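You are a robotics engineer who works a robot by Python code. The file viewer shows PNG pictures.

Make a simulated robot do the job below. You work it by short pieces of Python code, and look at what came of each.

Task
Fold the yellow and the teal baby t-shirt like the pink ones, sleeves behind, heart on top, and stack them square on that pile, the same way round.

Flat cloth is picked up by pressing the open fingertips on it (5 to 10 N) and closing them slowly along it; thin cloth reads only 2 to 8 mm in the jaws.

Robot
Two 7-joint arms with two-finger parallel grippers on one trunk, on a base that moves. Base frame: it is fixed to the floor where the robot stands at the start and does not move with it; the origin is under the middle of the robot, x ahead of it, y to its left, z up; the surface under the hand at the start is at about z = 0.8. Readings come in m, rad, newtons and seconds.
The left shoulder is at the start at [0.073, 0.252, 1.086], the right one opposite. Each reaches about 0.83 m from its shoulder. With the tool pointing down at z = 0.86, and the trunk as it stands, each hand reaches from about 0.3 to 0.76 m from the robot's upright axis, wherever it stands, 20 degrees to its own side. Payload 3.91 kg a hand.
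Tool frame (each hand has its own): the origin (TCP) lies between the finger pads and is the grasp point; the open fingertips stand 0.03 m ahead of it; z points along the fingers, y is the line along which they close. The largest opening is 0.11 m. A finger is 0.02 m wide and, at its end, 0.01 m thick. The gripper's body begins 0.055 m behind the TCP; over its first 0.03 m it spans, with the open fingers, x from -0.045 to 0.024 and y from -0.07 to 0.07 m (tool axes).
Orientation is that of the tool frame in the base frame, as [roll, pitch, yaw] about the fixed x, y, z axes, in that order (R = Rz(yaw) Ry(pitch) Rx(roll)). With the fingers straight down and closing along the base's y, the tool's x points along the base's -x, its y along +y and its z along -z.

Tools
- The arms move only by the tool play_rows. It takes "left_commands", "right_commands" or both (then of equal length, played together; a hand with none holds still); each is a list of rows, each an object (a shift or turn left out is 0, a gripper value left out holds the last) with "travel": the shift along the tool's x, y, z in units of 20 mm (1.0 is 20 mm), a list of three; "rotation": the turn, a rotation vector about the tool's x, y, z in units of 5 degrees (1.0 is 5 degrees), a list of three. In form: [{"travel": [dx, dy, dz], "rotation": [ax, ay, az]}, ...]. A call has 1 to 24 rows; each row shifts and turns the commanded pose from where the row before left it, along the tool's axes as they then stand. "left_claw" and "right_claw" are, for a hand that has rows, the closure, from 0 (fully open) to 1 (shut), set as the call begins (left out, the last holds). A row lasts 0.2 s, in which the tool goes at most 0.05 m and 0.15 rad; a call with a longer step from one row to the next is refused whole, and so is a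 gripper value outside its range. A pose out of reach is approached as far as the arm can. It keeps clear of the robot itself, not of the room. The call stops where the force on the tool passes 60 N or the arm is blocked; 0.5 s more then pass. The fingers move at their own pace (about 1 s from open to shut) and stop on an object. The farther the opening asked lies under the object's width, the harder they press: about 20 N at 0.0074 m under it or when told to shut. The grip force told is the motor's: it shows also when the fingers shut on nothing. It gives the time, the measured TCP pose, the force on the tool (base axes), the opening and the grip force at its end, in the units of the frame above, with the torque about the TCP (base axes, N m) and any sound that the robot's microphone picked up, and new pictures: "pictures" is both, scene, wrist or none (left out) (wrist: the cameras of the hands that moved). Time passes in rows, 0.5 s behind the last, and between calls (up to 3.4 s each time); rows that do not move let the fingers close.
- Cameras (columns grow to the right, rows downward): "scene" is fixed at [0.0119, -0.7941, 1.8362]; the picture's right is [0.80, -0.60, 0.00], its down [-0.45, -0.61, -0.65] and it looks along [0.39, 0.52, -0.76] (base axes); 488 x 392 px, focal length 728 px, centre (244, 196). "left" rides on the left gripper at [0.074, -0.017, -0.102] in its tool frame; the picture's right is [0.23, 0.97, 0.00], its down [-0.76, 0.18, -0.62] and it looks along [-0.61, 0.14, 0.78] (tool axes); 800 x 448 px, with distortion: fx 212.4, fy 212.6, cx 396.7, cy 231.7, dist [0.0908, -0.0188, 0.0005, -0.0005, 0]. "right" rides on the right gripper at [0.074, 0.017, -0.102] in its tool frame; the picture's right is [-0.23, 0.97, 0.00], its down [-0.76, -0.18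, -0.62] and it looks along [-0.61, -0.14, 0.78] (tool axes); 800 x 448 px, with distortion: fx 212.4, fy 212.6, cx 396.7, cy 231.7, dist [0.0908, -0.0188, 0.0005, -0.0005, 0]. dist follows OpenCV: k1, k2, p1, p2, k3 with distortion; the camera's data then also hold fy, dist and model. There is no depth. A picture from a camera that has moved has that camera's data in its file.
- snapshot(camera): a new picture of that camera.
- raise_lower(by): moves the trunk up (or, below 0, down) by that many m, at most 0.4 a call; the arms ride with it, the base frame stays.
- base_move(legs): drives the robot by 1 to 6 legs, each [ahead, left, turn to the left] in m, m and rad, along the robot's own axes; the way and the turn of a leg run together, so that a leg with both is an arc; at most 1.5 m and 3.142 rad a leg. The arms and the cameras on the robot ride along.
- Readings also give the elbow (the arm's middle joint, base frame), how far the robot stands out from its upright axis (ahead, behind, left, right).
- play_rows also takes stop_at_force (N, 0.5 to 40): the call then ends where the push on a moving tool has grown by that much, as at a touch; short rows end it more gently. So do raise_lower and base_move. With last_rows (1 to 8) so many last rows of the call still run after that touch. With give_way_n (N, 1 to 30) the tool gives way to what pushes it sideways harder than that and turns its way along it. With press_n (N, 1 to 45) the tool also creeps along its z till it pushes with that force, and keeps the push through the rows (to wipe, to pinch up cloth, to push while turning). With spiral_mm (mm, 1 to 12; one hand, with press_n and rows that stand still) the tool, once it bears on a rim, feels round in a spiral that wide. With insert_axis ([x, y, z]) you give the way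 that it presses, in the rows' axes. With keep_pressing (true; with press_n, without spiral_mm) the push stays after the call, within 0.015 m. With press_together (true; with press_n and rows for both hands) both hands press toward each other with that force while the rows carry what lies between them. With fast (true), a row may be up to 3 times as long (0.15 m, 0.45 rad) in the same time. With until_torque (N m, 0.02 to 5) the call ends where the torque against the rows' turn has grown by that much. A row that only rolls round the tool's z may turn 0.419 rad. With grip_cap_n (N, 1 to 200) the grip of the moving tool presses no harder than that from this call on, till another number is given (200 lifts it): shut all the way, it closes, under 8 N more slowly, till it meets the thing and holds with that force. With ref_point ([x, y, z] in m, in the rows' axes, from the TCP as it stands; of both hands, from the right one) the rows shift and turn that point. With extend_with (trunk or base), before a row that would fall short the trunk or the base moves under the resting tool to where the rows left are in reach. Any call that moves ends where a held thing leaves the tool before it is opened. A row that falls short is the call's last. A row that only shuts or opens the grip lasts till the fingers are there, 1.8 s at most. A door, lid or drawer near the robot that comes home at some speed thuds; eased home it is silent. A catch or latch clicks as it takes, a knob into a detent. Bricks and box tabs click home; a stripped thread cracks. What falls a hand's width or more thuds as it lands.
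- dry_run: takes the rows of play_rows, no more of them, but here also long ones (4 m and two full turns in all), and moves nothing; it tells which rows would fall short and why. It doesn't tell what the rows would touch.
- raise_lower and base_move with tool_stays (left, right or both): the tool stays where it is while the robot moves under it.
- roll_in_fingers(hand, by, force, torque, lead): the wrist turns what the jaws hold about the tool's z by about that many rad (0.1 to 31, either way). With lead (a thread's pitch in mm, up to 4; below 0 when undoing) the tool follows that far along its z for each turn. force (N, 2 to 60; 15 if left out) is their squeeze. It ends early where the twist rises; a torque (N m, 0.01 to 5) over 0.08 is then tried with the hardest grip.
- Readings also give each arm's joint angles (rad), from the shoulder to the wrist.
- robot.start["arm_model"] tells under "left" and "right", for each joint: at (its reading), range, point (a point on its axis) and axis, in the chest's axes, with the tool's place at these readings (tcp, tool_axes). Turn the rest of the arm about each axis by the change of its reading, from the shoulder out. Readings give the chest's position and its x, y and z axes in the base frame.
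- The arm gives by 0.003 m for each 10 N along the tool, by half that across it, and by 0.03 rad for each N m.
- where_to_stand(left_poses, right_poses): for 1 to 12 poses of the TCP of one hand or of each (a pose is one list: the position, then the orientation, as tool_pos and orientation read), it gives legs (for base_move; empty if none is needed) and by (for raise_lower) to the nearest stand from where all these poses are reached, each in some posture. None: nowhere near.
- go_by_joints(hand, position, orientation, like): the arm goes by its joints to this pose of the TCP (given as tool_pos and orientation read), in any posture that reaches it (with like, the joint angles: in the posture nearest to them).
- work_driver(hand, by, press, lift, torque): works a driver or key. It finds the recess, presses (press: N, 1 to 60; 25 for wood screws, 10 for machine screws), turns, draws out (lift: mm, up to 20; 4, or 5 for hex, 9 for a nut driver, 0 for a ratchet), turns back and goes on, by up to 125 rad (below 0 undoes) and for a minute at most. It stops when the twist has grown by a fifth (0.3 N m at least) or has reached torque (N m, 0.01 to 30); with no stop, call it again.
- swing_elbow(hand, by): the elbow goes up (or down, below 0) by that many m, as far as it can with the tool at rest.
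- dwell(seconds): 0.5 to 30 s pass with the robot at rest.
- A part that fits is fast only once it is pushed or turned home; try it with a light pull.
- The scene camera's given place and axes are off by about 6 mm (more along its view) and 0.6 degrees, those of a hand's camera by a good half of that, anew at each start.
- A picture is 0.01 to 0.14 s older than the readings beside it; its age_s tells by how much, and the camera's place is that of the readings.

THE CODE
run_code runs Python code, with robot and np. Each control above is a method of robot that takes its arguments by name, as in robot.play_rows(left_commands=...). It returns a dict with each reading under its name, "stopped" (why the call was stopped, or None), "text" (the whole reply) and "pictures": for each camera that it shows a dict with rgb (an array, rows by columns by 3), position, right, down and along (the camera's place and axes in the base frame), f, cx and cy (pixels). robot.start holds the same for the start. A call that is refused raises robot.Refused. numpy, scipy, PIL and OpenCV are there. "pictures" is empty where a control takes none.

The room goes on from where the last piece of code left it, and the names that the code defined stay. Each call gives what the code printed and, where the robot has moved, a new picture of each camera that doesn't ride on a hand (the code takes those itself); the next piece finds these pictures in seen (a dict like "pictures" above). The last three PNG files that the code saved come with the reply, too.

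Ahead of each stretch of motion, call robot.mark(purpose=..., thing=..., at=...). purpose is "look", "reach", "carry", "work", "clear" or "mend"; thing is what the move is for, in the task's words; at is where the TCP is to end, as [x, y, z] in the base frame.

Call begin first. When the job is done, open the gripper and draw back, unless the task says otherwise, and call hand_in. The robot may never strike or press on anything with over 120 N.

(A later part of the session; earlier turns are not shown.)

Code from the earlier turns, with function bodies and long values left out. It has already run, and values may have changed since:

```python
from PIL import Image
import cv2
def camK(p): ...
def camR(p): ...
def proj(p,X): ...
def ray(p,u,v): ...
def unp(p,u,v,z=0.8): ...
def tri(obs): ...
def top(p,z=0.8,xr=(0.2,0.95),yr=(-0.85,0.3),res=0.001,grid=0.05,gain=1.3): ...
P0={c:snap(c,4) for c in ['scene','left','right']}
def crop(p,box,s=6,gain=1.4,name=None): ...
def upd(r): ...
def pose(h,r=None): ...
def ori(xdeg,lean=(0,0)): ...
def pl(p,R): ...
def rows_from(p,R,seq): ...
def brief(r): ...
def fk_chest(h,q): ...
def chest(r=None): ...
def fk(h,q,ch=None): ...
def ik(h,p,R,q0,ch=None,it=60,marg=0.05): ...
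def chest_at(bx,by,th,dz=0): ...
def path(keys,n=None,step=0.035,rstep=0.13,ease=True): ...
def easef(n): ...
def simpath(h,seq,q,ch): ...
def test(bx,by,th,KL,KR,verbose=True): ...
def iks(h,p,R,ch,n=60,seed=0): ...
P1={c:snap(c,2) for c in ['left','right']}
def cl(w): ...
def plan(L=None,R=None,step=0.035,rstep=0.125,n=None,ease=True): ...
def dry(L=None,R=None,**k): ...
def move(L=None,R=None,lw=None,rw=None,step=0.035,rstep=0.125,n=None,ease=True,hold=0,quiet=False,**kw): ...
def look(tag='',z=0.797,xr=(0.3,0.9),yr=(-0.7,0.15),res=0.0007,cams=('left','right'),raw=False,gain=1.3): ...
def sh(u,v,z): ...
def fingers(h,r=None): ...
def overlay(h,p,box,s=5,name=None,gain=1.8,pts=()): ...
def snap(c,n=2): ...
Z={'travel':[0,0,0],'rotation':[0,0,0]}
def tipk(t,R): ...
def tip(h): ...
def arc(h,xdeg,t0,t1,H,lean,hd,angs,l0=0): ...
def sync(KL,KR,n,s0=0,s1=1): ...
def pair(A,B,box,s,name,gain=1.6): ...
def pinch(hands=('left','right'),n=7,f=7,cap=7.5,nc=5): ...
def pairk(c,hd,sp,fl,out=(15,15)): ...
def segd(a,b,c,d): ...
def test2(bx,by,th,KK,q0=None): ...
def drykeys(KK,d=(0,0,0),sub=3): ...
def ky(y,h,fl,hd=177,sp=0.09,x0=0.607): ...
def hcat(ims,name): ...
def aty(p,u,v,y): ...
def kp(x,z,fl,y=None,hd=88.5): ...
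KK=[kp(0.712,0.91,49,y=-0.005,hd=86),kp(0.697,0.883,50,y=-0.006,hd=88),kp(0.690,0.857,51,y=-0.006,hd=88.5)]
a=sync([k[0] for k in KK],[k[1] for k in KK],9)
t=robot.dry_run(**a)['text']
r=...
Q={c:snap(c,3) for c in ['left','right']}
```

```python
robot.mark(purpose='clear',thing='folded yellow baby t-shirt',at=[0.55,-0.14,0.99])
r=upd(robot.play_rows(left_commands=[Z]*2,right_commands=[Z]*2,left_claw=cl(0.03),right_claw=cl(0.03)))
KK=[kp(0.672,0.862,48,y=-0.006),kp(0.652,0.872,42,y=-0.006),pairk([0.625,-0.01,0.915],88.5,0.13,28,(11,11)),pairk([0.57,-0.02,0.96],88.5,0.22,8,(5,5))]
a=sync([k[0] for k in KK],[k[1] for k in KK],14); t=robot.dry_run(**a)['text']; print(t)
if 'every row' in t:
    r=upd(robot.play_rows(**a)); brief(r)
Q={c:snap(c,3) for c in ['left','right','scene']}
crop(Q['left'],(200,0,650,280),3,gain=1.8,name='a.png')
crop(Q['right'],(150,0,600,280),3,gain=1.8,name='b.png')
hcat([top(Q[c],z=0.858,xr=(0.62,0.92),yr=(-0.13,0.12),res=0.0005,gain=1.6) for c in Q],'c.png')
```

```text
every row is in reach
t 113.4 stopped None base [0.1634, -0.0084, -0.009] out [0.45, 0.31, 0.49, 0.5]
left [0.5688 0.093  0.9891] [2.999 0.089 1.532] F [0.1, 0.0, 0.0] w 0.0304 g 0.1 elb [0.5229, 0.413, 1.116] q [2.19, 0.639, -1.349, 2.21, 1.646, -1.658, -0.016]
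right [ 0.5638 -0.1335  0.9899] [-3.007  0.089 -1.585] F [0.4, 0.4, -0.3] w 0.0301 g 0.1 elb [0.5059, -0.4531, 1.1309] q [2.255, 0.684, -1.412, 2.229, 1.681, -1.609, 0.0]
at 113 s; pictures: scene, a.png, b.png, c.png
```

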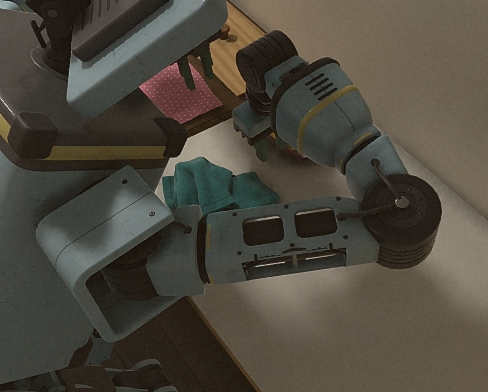

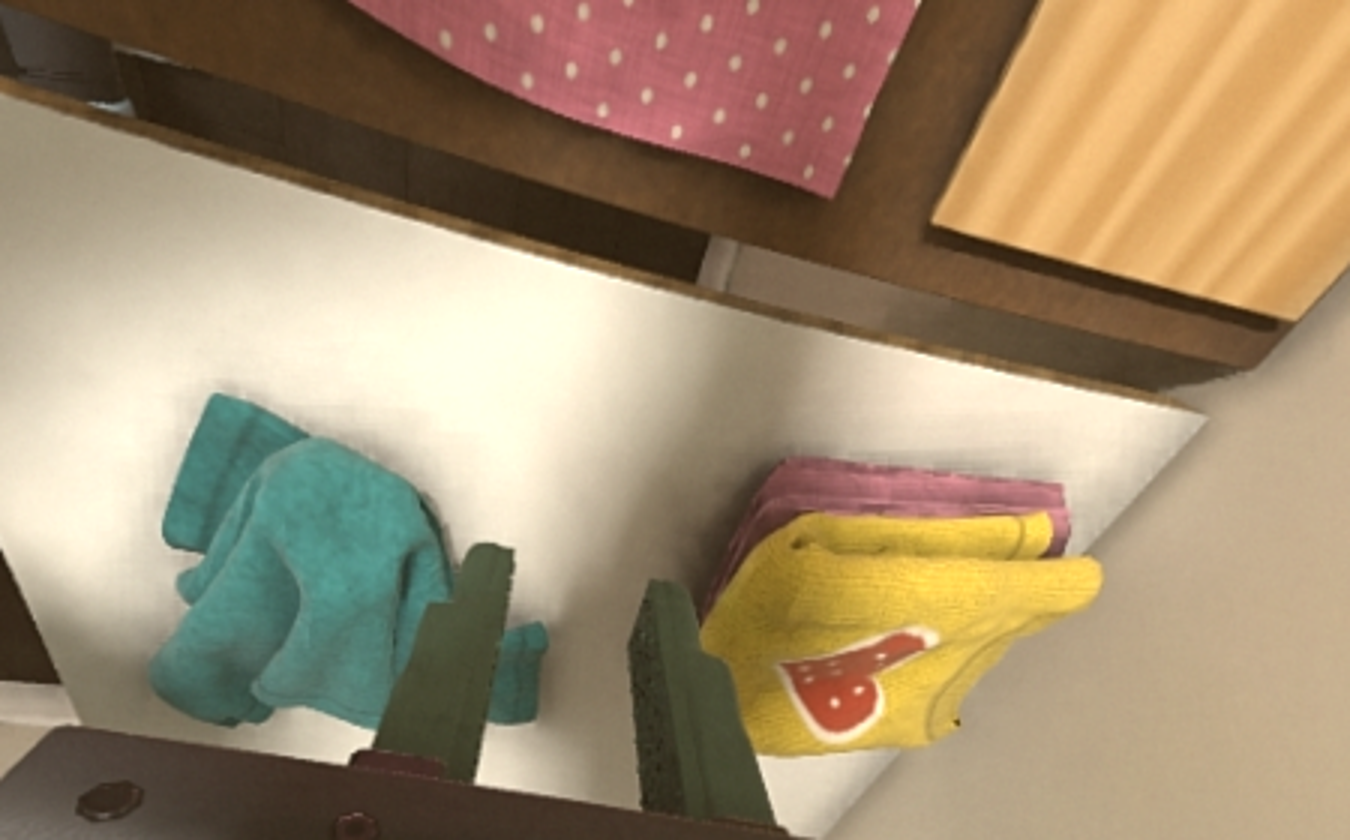

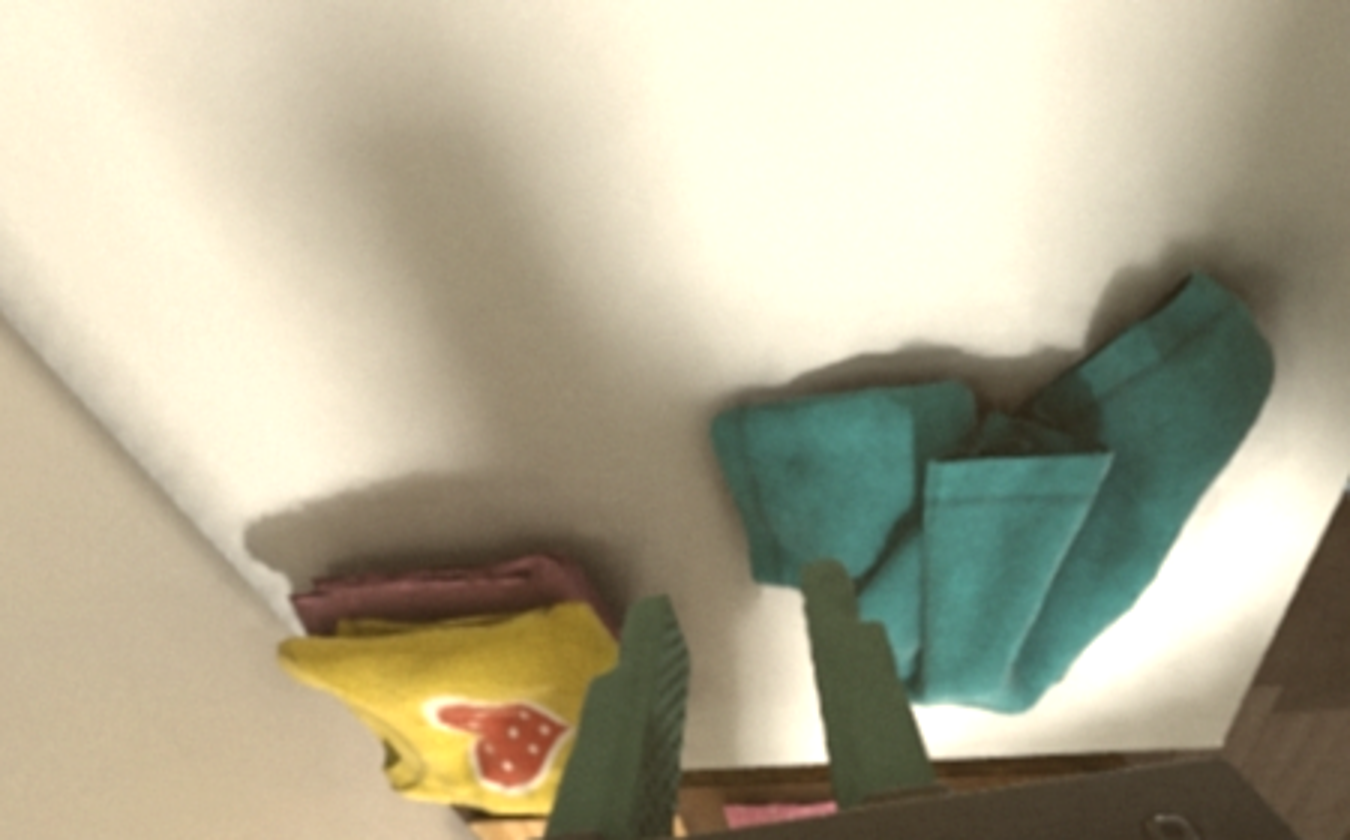

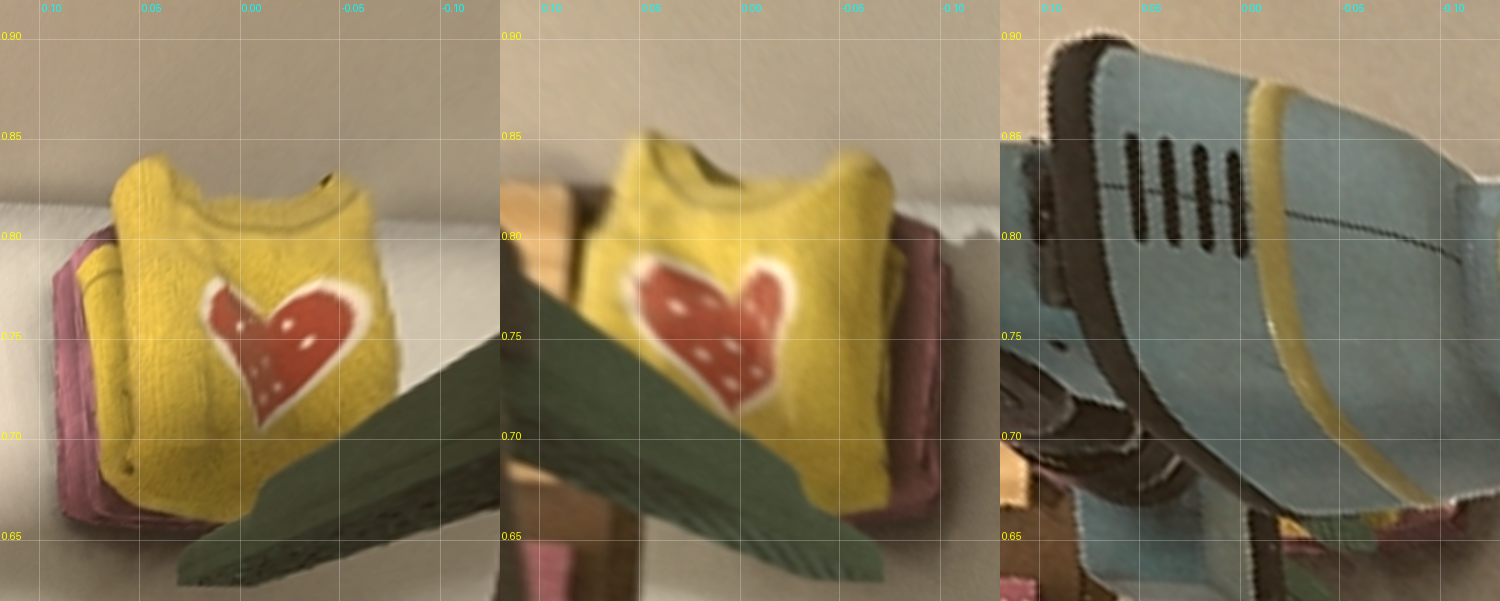

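```python
def Lp(u,v): return (Q['left'],200+u/3,v/3)
def Rp(u,v): return (Q['right'],150+u/3,v/3)
for n,l,r_ in [('heart tip',(780,664),(575,738)),('cleft',(872,675),(478,738)),('left lobe',(935,635),(490,790)),('right lobe',(850,740),(432,708)),('L collar',(1100,575),(392,785)),('R collar',(955,725),(282,652))]:
    X,e=tri([Lp(*l),Rp(*r_)]); print(n,X.round(3),np.round(e,4))
crop(Q['left'],(420,140,590,270),8,gain=1.5,name='a.png')
crop(Q['right'],(220,170,380,285),8,gain=1.7,name='b.png')
QT=Q
```

```text
heart tip [ 0.7   -0.     0.871] [0.0018 0.0018]
cleft [ 0.755 -0.006  0.869] [0.0031 0.0031]
left lobe [0.763 0.027 0.877] [0.0033 0.0033]
right lobe [ 0.755 -0.041  0.88 ] [0.002 0.002]
L collar [0.857 0.048 0.848] [0.0054 0.0054]
R collar [ 0.851 -0.06   0.845] [0.0017 0.0017]
at 113 s; pictures: a.png, b.png
```

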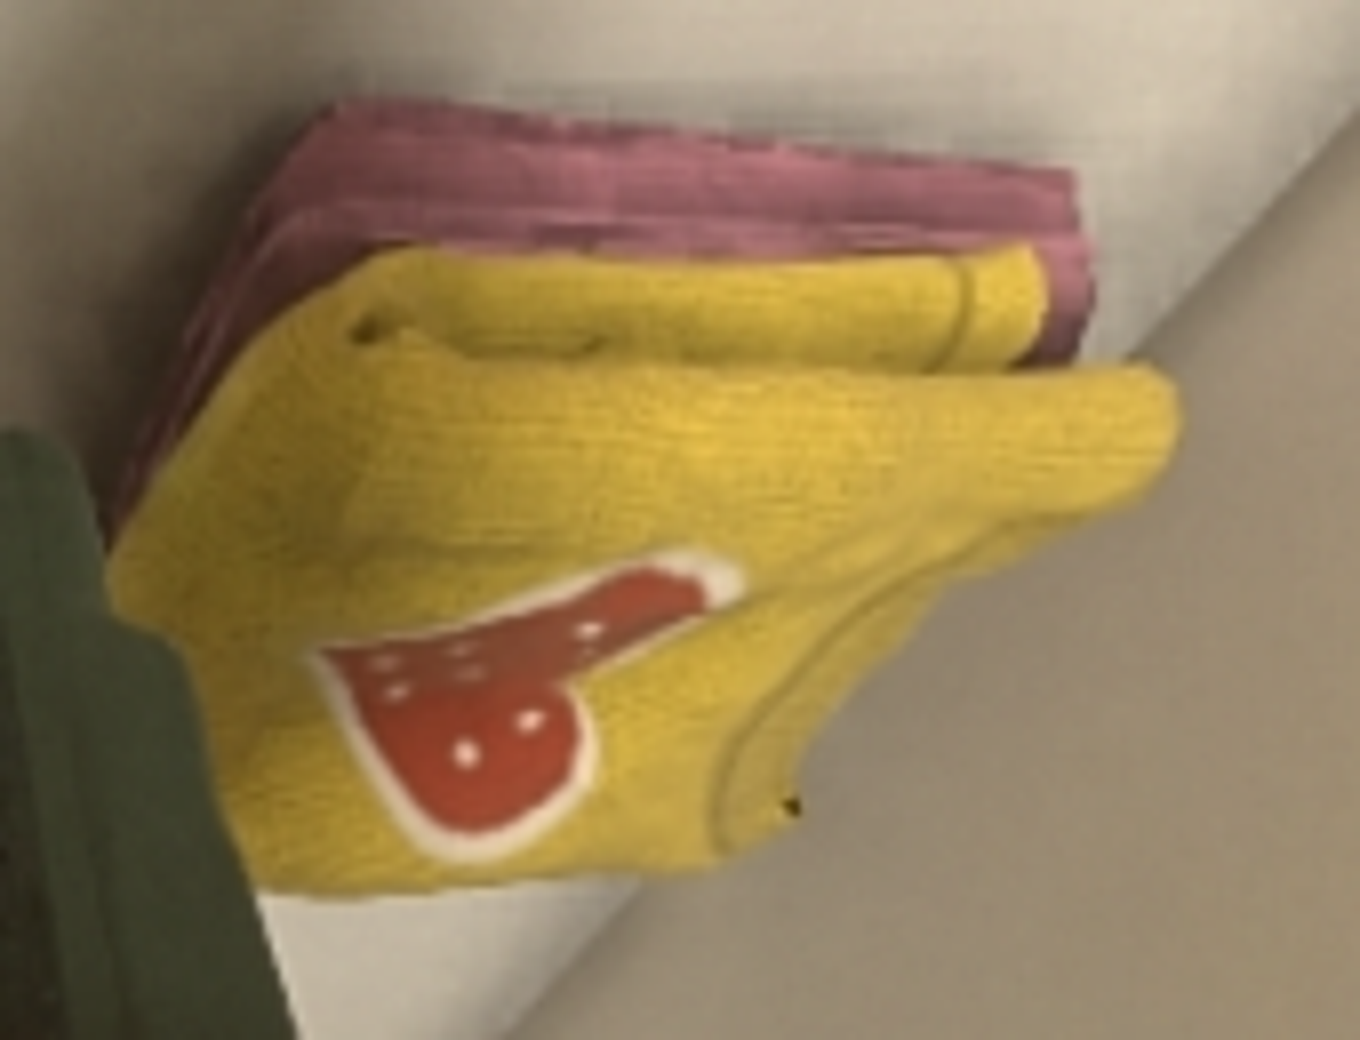

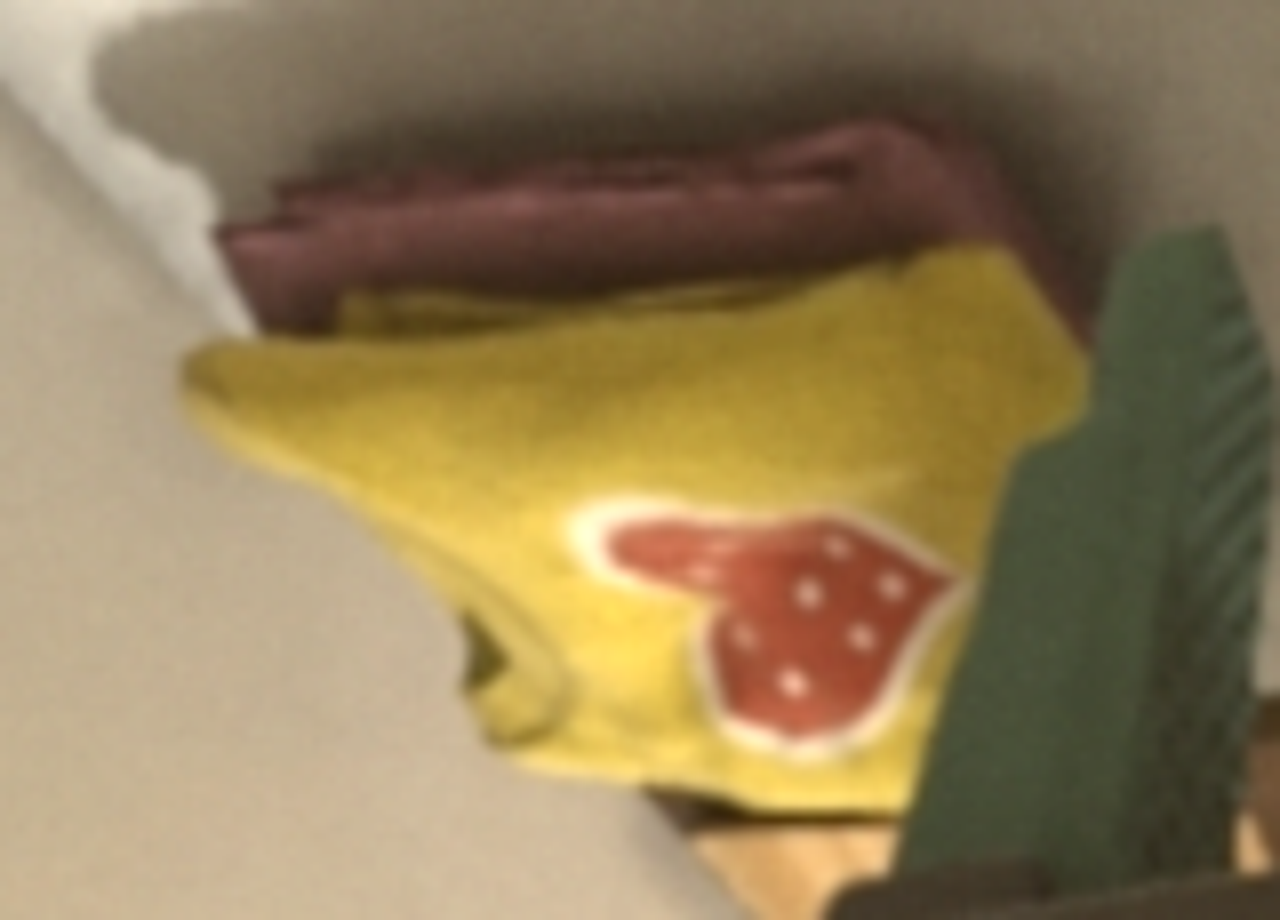

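```python
def enh(p,box,s,name=None,g=3.0):
    a=p['rgb'].astype(float); l=a[...,1]*0.6+a[...,2]*0.4
    x0,y0,x1,y1=box; c=l[y0:y1,x0:x1]; m=(a[y0:y1,x0:x1,1]>a[y0:y1,x0:x1,0]+3)
    lo,hi=np.percentile(c[m],0.5)-6,np.percentile(c[m],99.5)+4
    im=Image.fromarray((np.clip((c-lo)/(hi-lo),0,1)**0.8*255).astype(np.uint8)).resize(((x1-x0)*s,(y1-y0)*s),Image.BICUBIC)
    if name: im.save(name)
    return im
QT={c:snap(c,8) for c in ['left','right']}
enh(QT['right'],(375,75,590,250),6,'a.png')
enh(QT['left'],(235,120,395,255),8,'b.png')
enh(P1['left'],(490,50,680,230),6,'c.png')
```

```text
at 113 s; pictures: a.png, b.png, c.png
```

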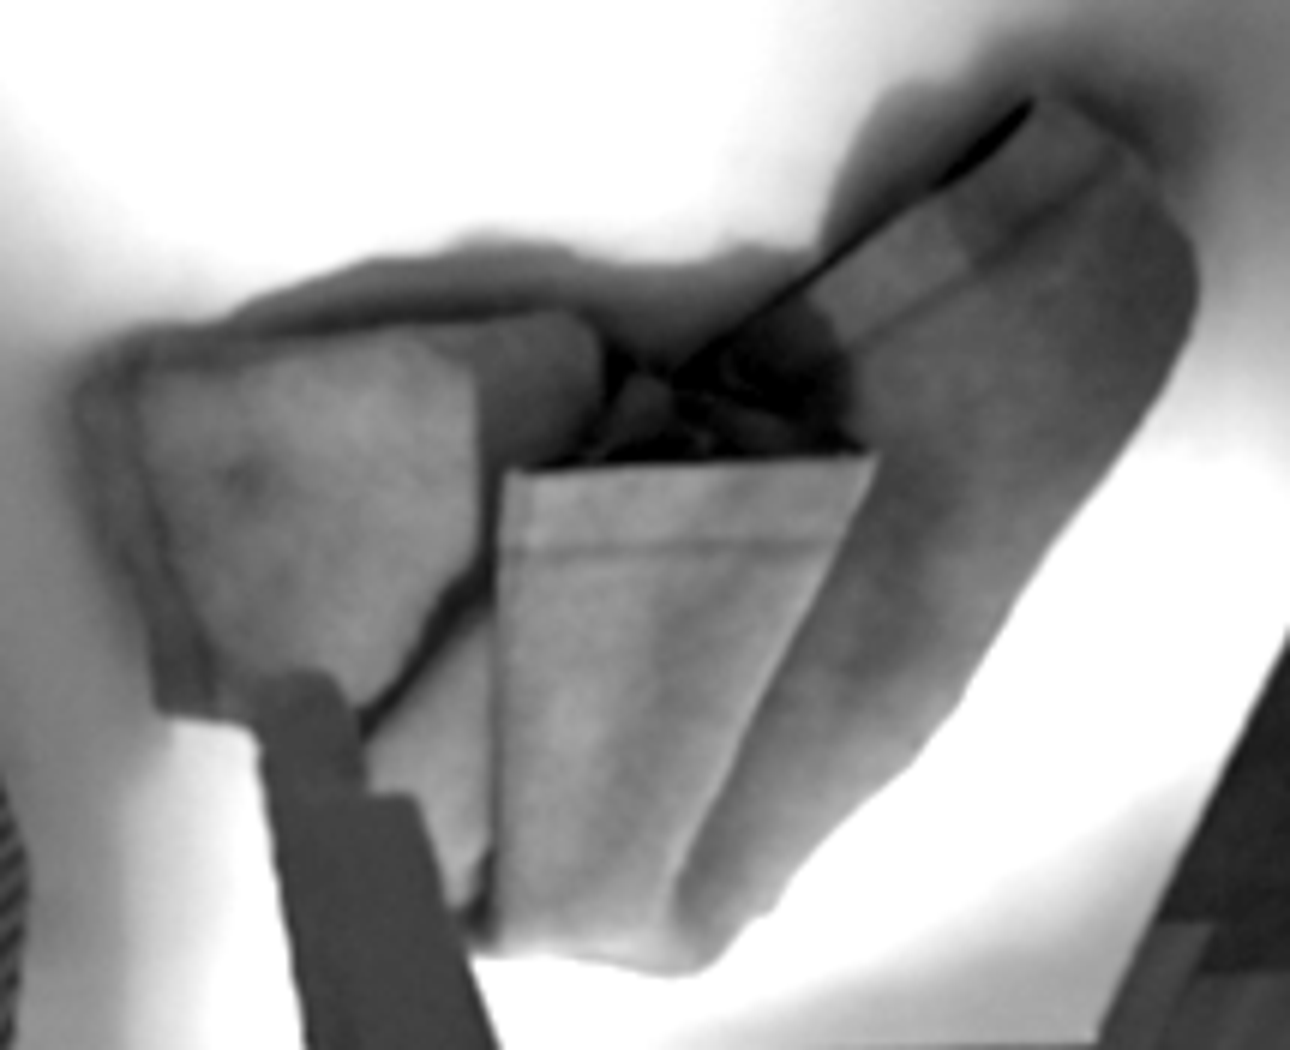

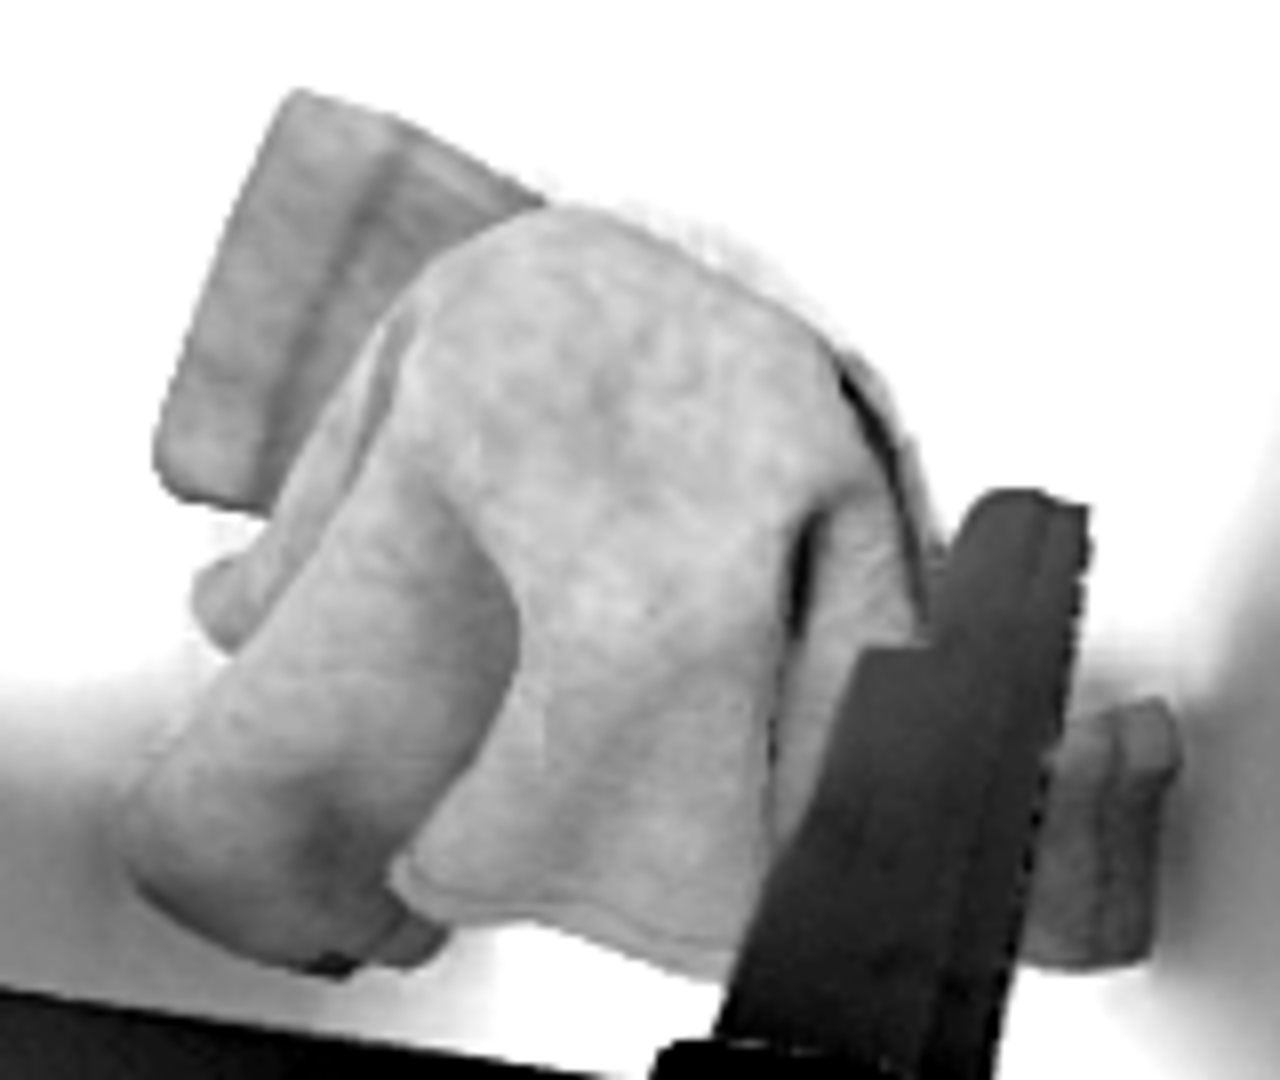

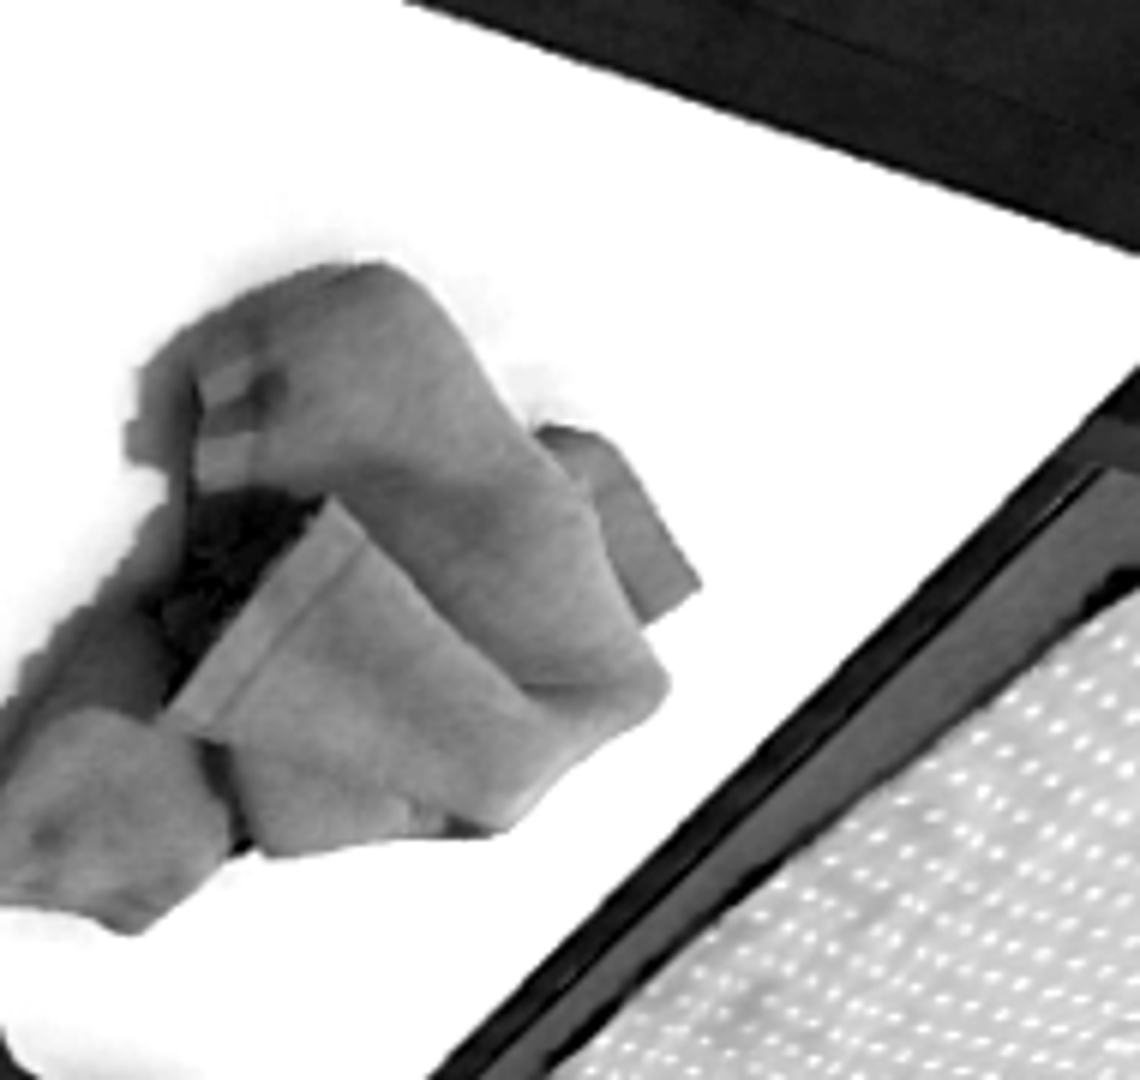

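```python
robot.mark(purpose='reach',thing='teal baby t-shirt, hem corner',at=[0.52,-0.10,0.87])
r=upd(robot.base_move(legs=[[-0.12,-0.09,0.0]])); brief(r)
KR=[tipk([0.485,-0.175,0.875],ori(-90,(38,-90)))]
dry(R=KR,step=0.025)
move(R=KR,step=0.025)
Q={c:snap(c,8) for c in ['left','right','scene']}
crop(Q['right'],(250,20,560,280),4,gain=2.2,name='a.png')
crop(Q['left'],(250,20,620,280),3,gain=2.2,name='b.png')
```

```text
t 115.2 stopped None base [0.0384, -0.0989, -0.018] out [0.45, 0.31, 0.49, 0.5]
left [0.4486 0.0031 0.9891] [2.998 0.088 1.529] F [-0.1, 0.2, -0.2] w 0.0304 g 0.0 elb [0.405, 0.323, 1.1161] q [2.19, 0.639, -1.349, 2.21, 1.644, -1.656, -0.016]
right [ 0.443  -0.2229  0.9898] [-3.006  0.089 -1.588] F [-0.3, 0.9, 0.5] w 0.0301 g 0.2 elb [0.385, -0.543, 1.1311] q [2.255, 0.684, -1.412, 2.231, 1.679, -1.607, 0.0]
6 rows; every row is in reach
t 116.9 stopped None base [0.0381, -0.0991, -0.018] out [0.5, 0.31, 0.49, 0.55]
left [0.4487 0.0032 0.9889] [2.998 0.09  1.529] F [0.1, 0.1, -0.1] w 0.0304 g 0.0 elb [0.405, 0.323, 1.1161] q [2.19, 0.639, -1.349, 2.21, 1.644, -1.656, -0.016]
right [ 0.4854 -0.1937  0.898 ] [-3.136  0.665 -1.573] F [0.1, 0.7, 0.5] w 0.0301 g 0.1 elb [0.3451, -0.5851, 1.022] q [1.812, 0.846, -1.342, 2.086, 1.66, -1.052, -0.428]
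at 117 s; pictures: scene, a.png, b.png
```

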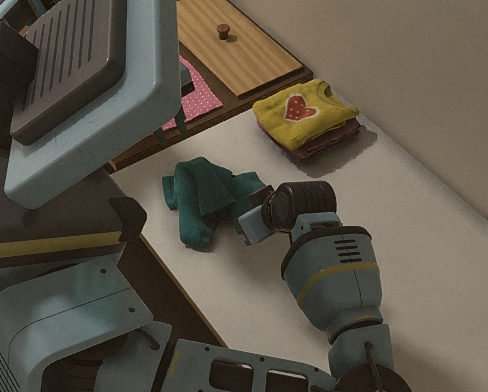

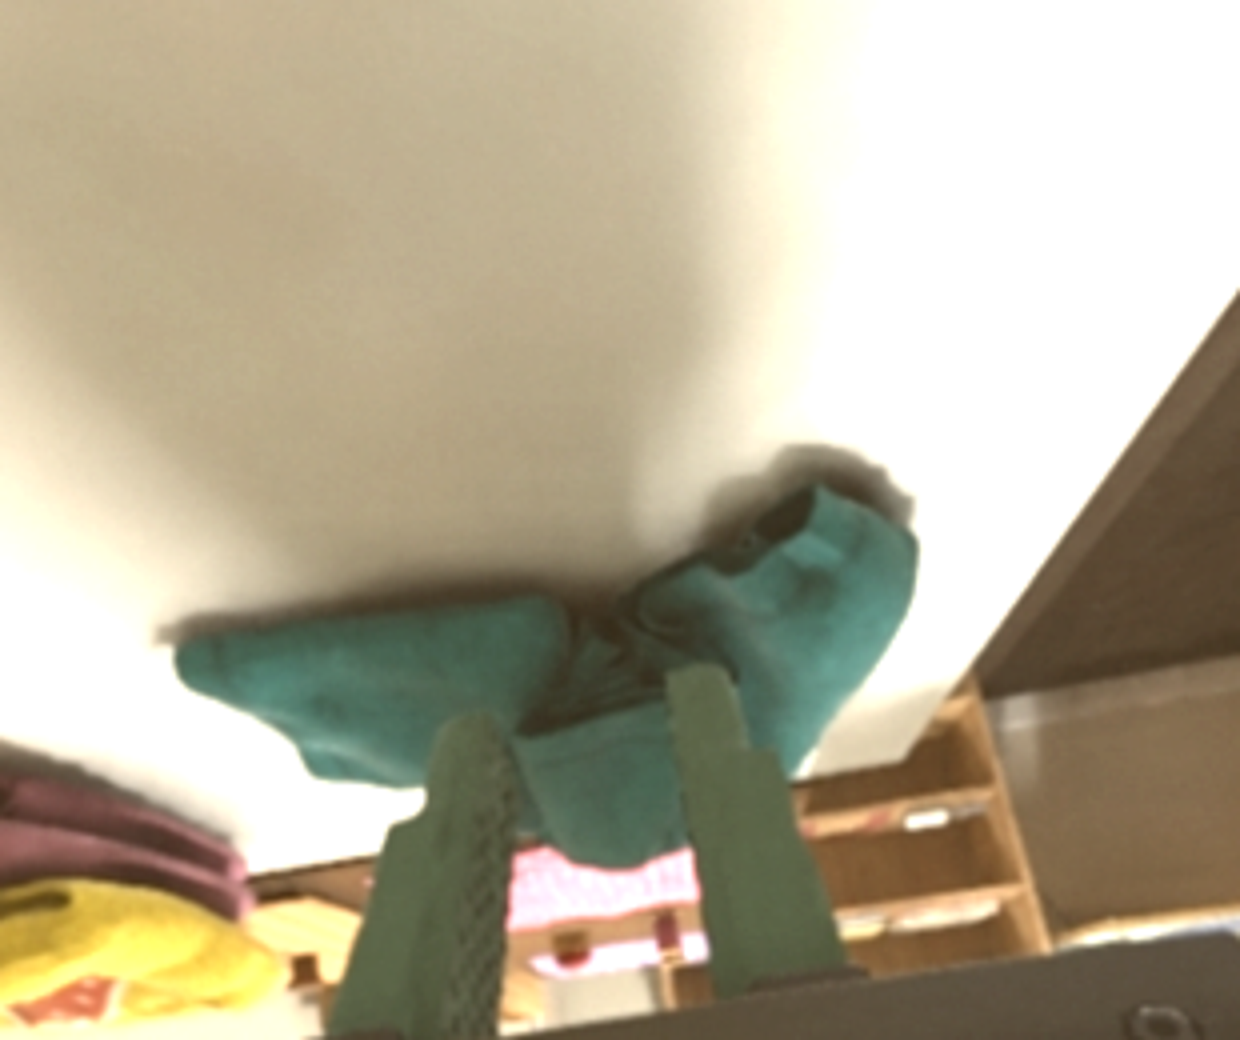

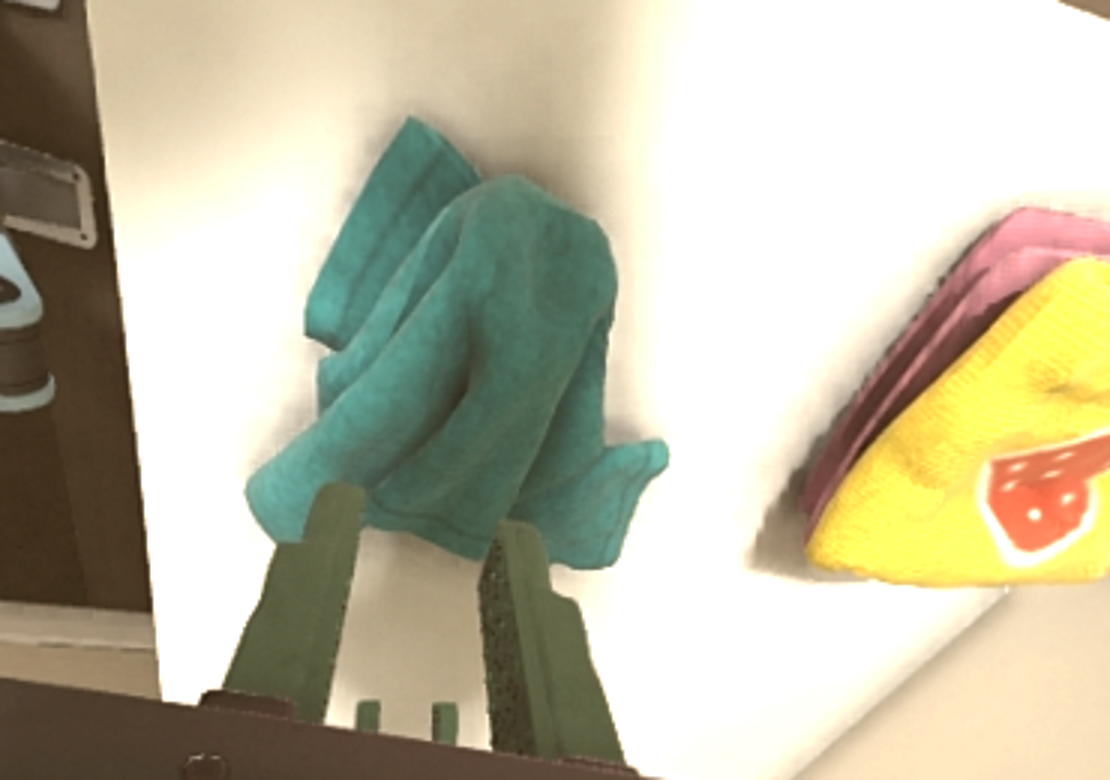

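```python
QS={c:snap(c,16) for c in ['right','scene']}
def enh2(p,box,s,lo,hi,name=None,rot=0,sharp=1.0):
    a=p['rgb'].astype(float); l=a.mean(-1); l=l+sharp*(l-cv2.GaussianBlur(l,(0,0),1.3))
    x0,y0,x1,y1=box; c=l[y0:y1,x0:x1]
    im=Image.fromarray((np.clip((c-lo)/(hi-lo),0,1)**0.8*255).astype(np.uint8)).resize(((x1-x0)*s,(y1-y0)*s),Image.BICUBIC)
    if rot: im=im.rotate(rot)
    if name: im.save(name)
    return im
print(QS['right']['rgb'][170:200,390:420].mean(-1).min())
enh2(QS['right'],(365,125,490,225),11,10,65,'a.png',rot=180)
crop(QS['scene'],(240,70,380,180),9,name='b.png')
enh2(QS['scene'],(170,170,260,255),12,10,65,'c.png',sharp=0.3)
```

```text
18.666666666666668
at 117 s; pictures: a.png, b.png, c.png
```

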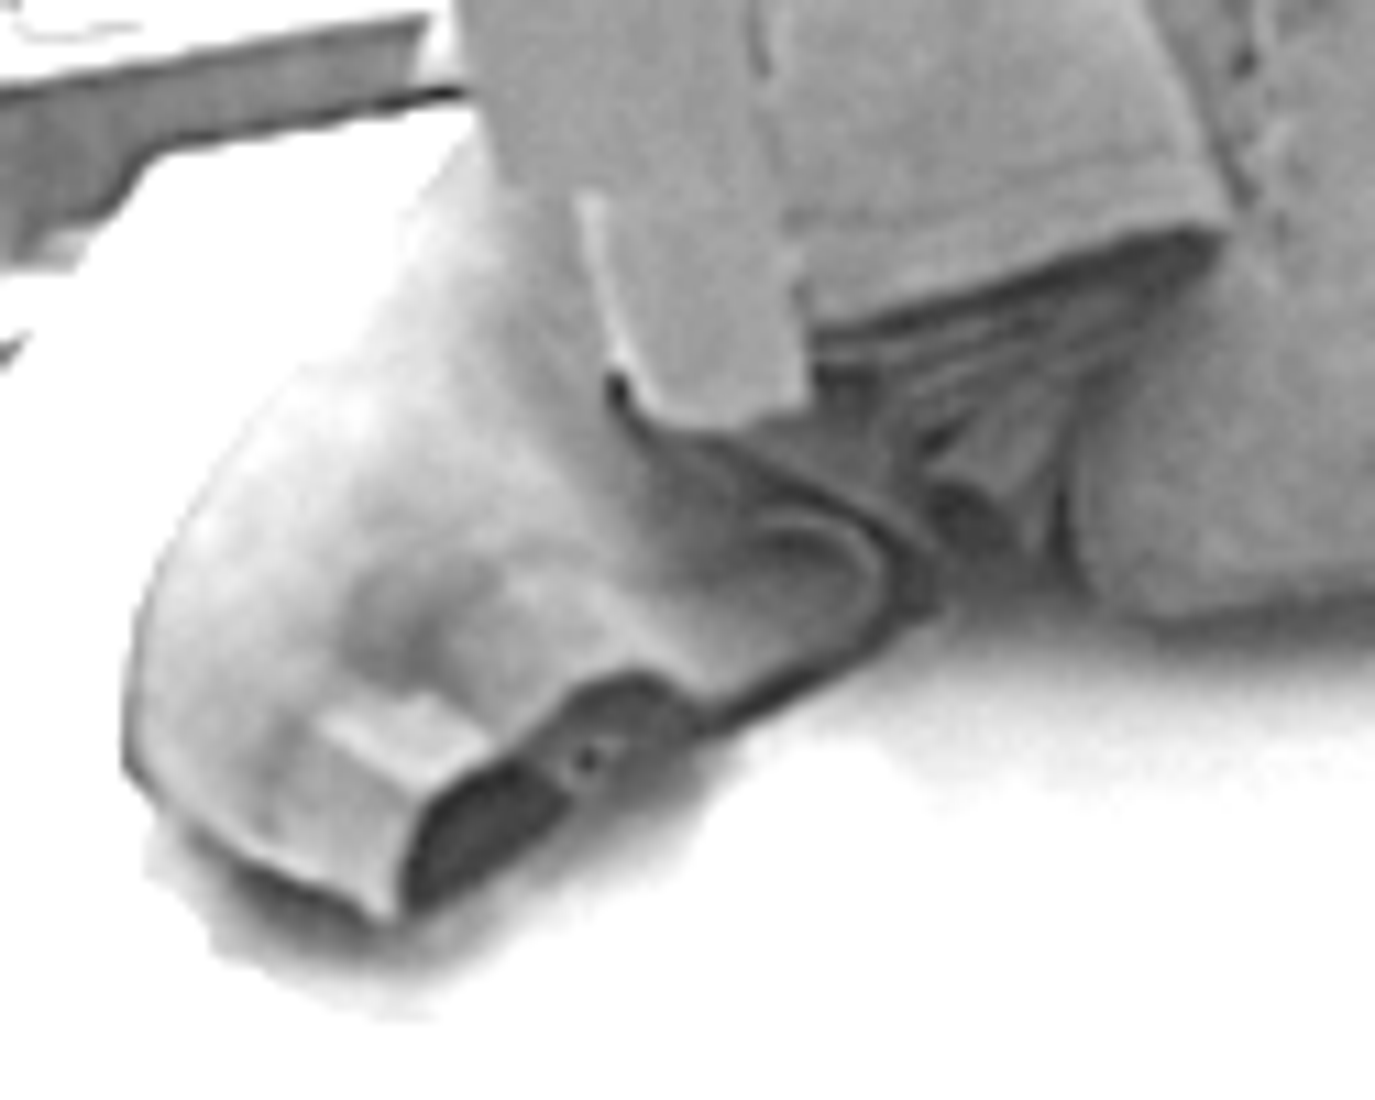

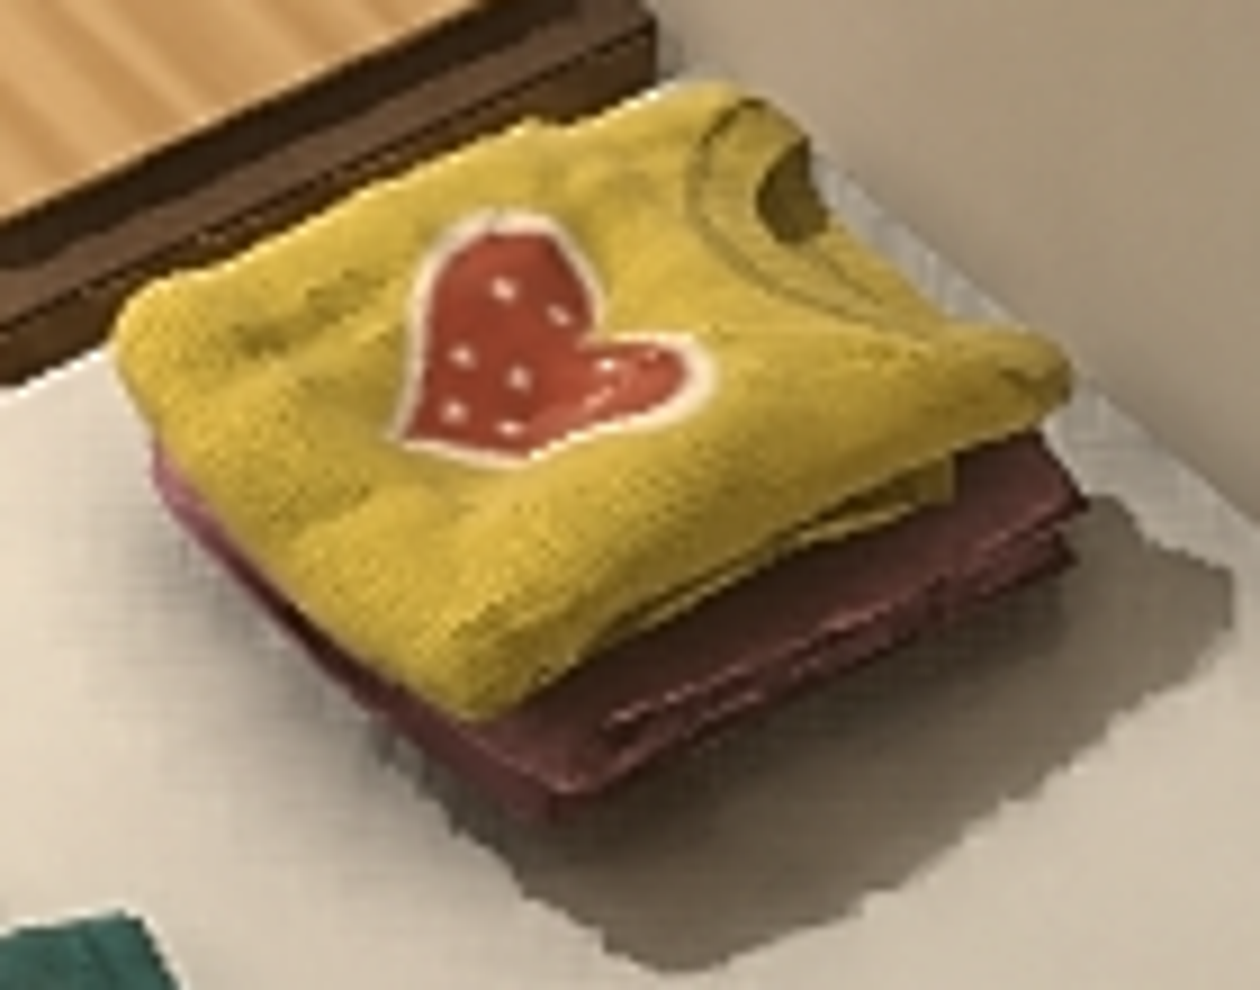

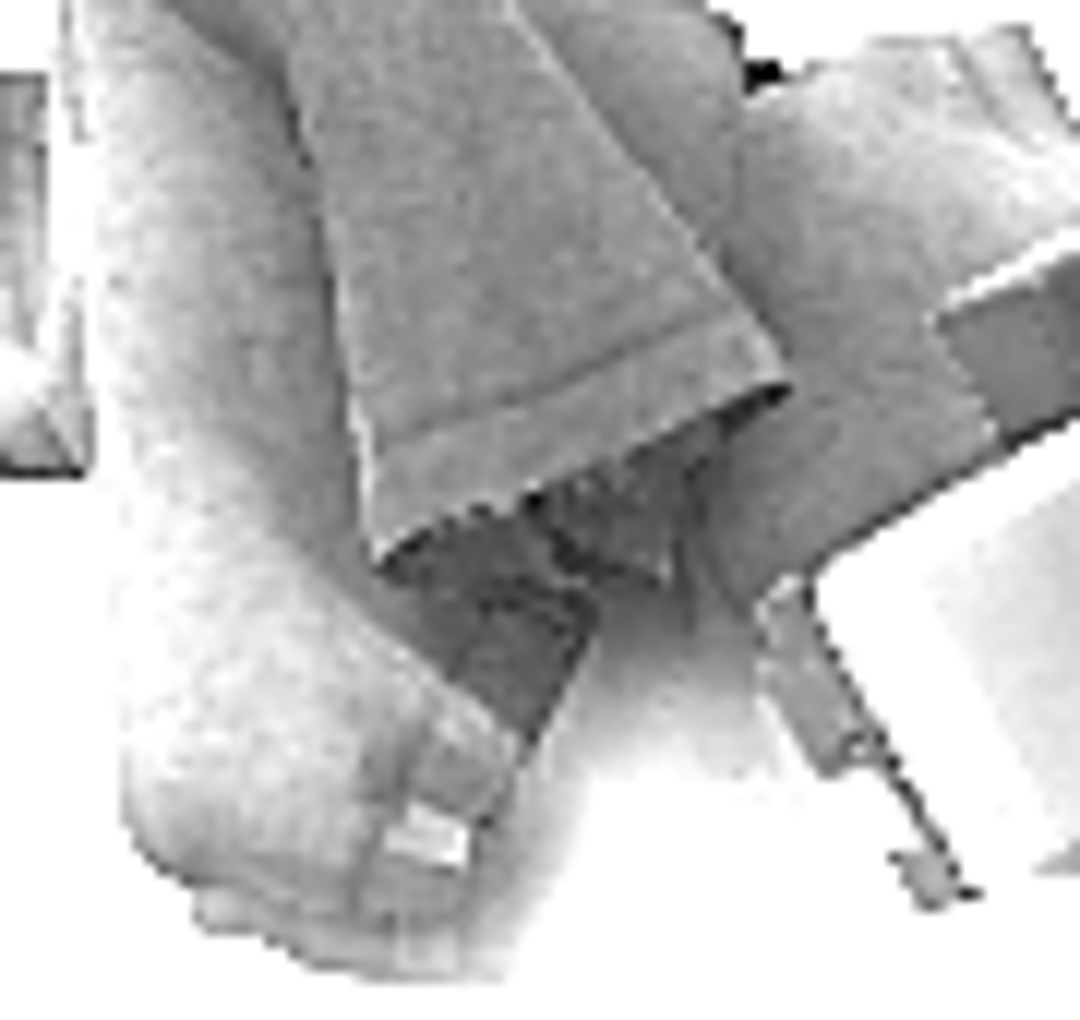

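```python
def r180(u,v): return (QS['right'],490-u/11-0.5,225-v/11-0.5)
def rT(u,v): return (QT['right'],375+u/6-0.5,75+v/6-0.5)
def l1(u,v): return (P1['left'],490+u/6-0.5,50+v/6-0.5)
def sc(u,v): return (QS['scene'],170+u/12-0.5,170+v/12-0.5)
for n,obs in [('A',[r180(1222,232),rT(506,468),l1(160,720)]),('A2',[r180(1222,232),rT(506,468)]),('A sc',[r180(1222,232),rT(506,468),sc(790,385)]),
              ('pleat',[rT(878,455),l1(333,497),sc(378,570)]),('B',[r180(395,915),rT(1040,97)]),('B sc',[r180(395,915),rT(1040,97),sc(455,925)]),
              ('collar pt',[r180(1000,500),rT(650,372),sc(668,580)]),('under',[r180(930,590),sc(598,600)])]:
    X,e=tri(obs); print(n,X.round(3),np.round(e,4))
print(unp(*r180(1080,590),0.81),unp(*r180(130,760),0.812))
hcat([top(QT['right'],z=0.84,xr=(0.38,0.64),yr=(-0.16,0.08),res=0.0004,gain=2.2,grid=0.02),top(QT['right'],z=0.81,xr=(0.38,0.64),yr=(-0.16,0.08),res=0.0004,gain=2.2,grid=0.02)],'a.png')
```

```text
A [ 0.517 -0.101  0.84 ] [0.0008 0.0004 0.0005]
A2 [ 0.516 -0.101  0.84 ] [0.0006 0.0006]
A sc [ 0.514 -0.1    0.837] [0.0032 0.0024 0.005 ]
pleat [ 0.45  -0.079  0.818] [0.0024 0.0033 0.0034]
B [ 0.429 -0.129  0.805] [0.0003 0.0003]
B sc [ 0.427 -0.129  0.802] [0.0032 0.0017 0.0046]
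collar pt [ 0.487 -0.103  0.814] [0.0035 0.0019 0.0051]
under [ 0.479 -0.097  0.804] [0.0024 0.0024]
[ 0.49477548 -0.11018419  0.81      ] [ 0.40422715 -0.10453772  0.812     ]
at 117 s; pictures: a.png
```

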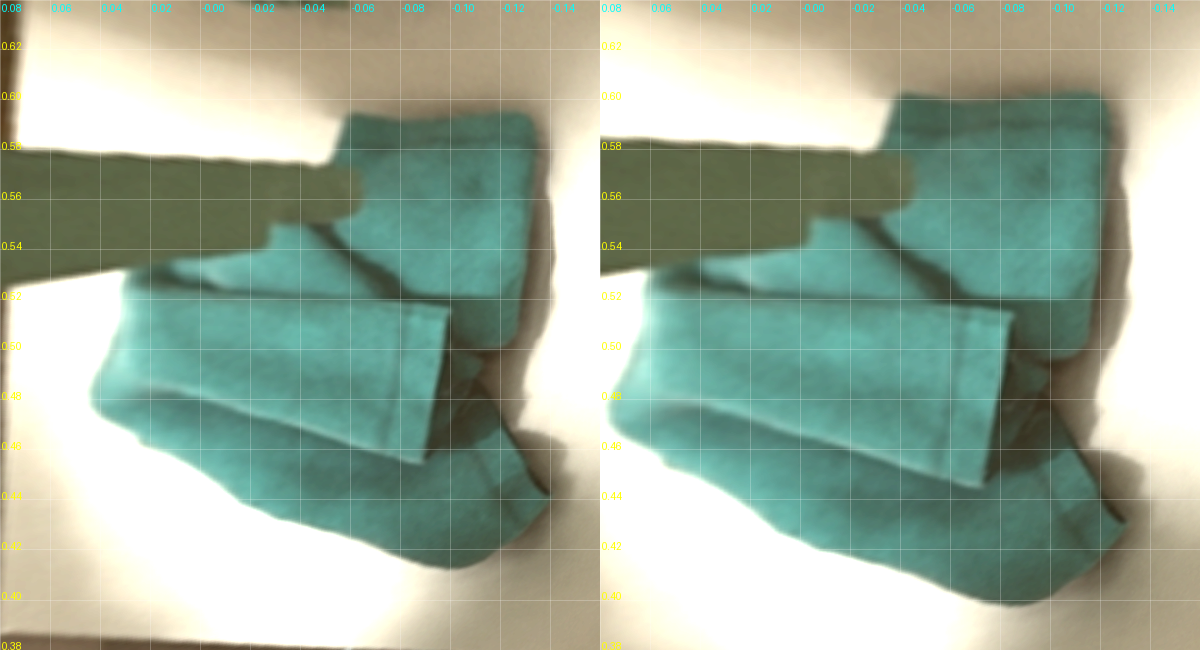

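```python
QL=snap('left',12)
hcat([top(QL,z=0.808,xr=(0.38,0.64),yr=(-0.16,0.08),res=0.0004,gain=2.2,grid=0.02),top(P0['left'],z=0.808,xr=(0.38,0.64),yr=(-0.16,0.08),res=0.0004,gain=2.2,grid=0.02)],'a.png')
enh2(P0['right'],(595,30,800,215),6,15,70,'b.png',rot=180)
enh2(P0['left'],(340,75,465,210),8,15,75,'c.png',rot=180,sharp=0.5)
```

```text
at 117 s; pictures: a.png, b.png, c.png
```

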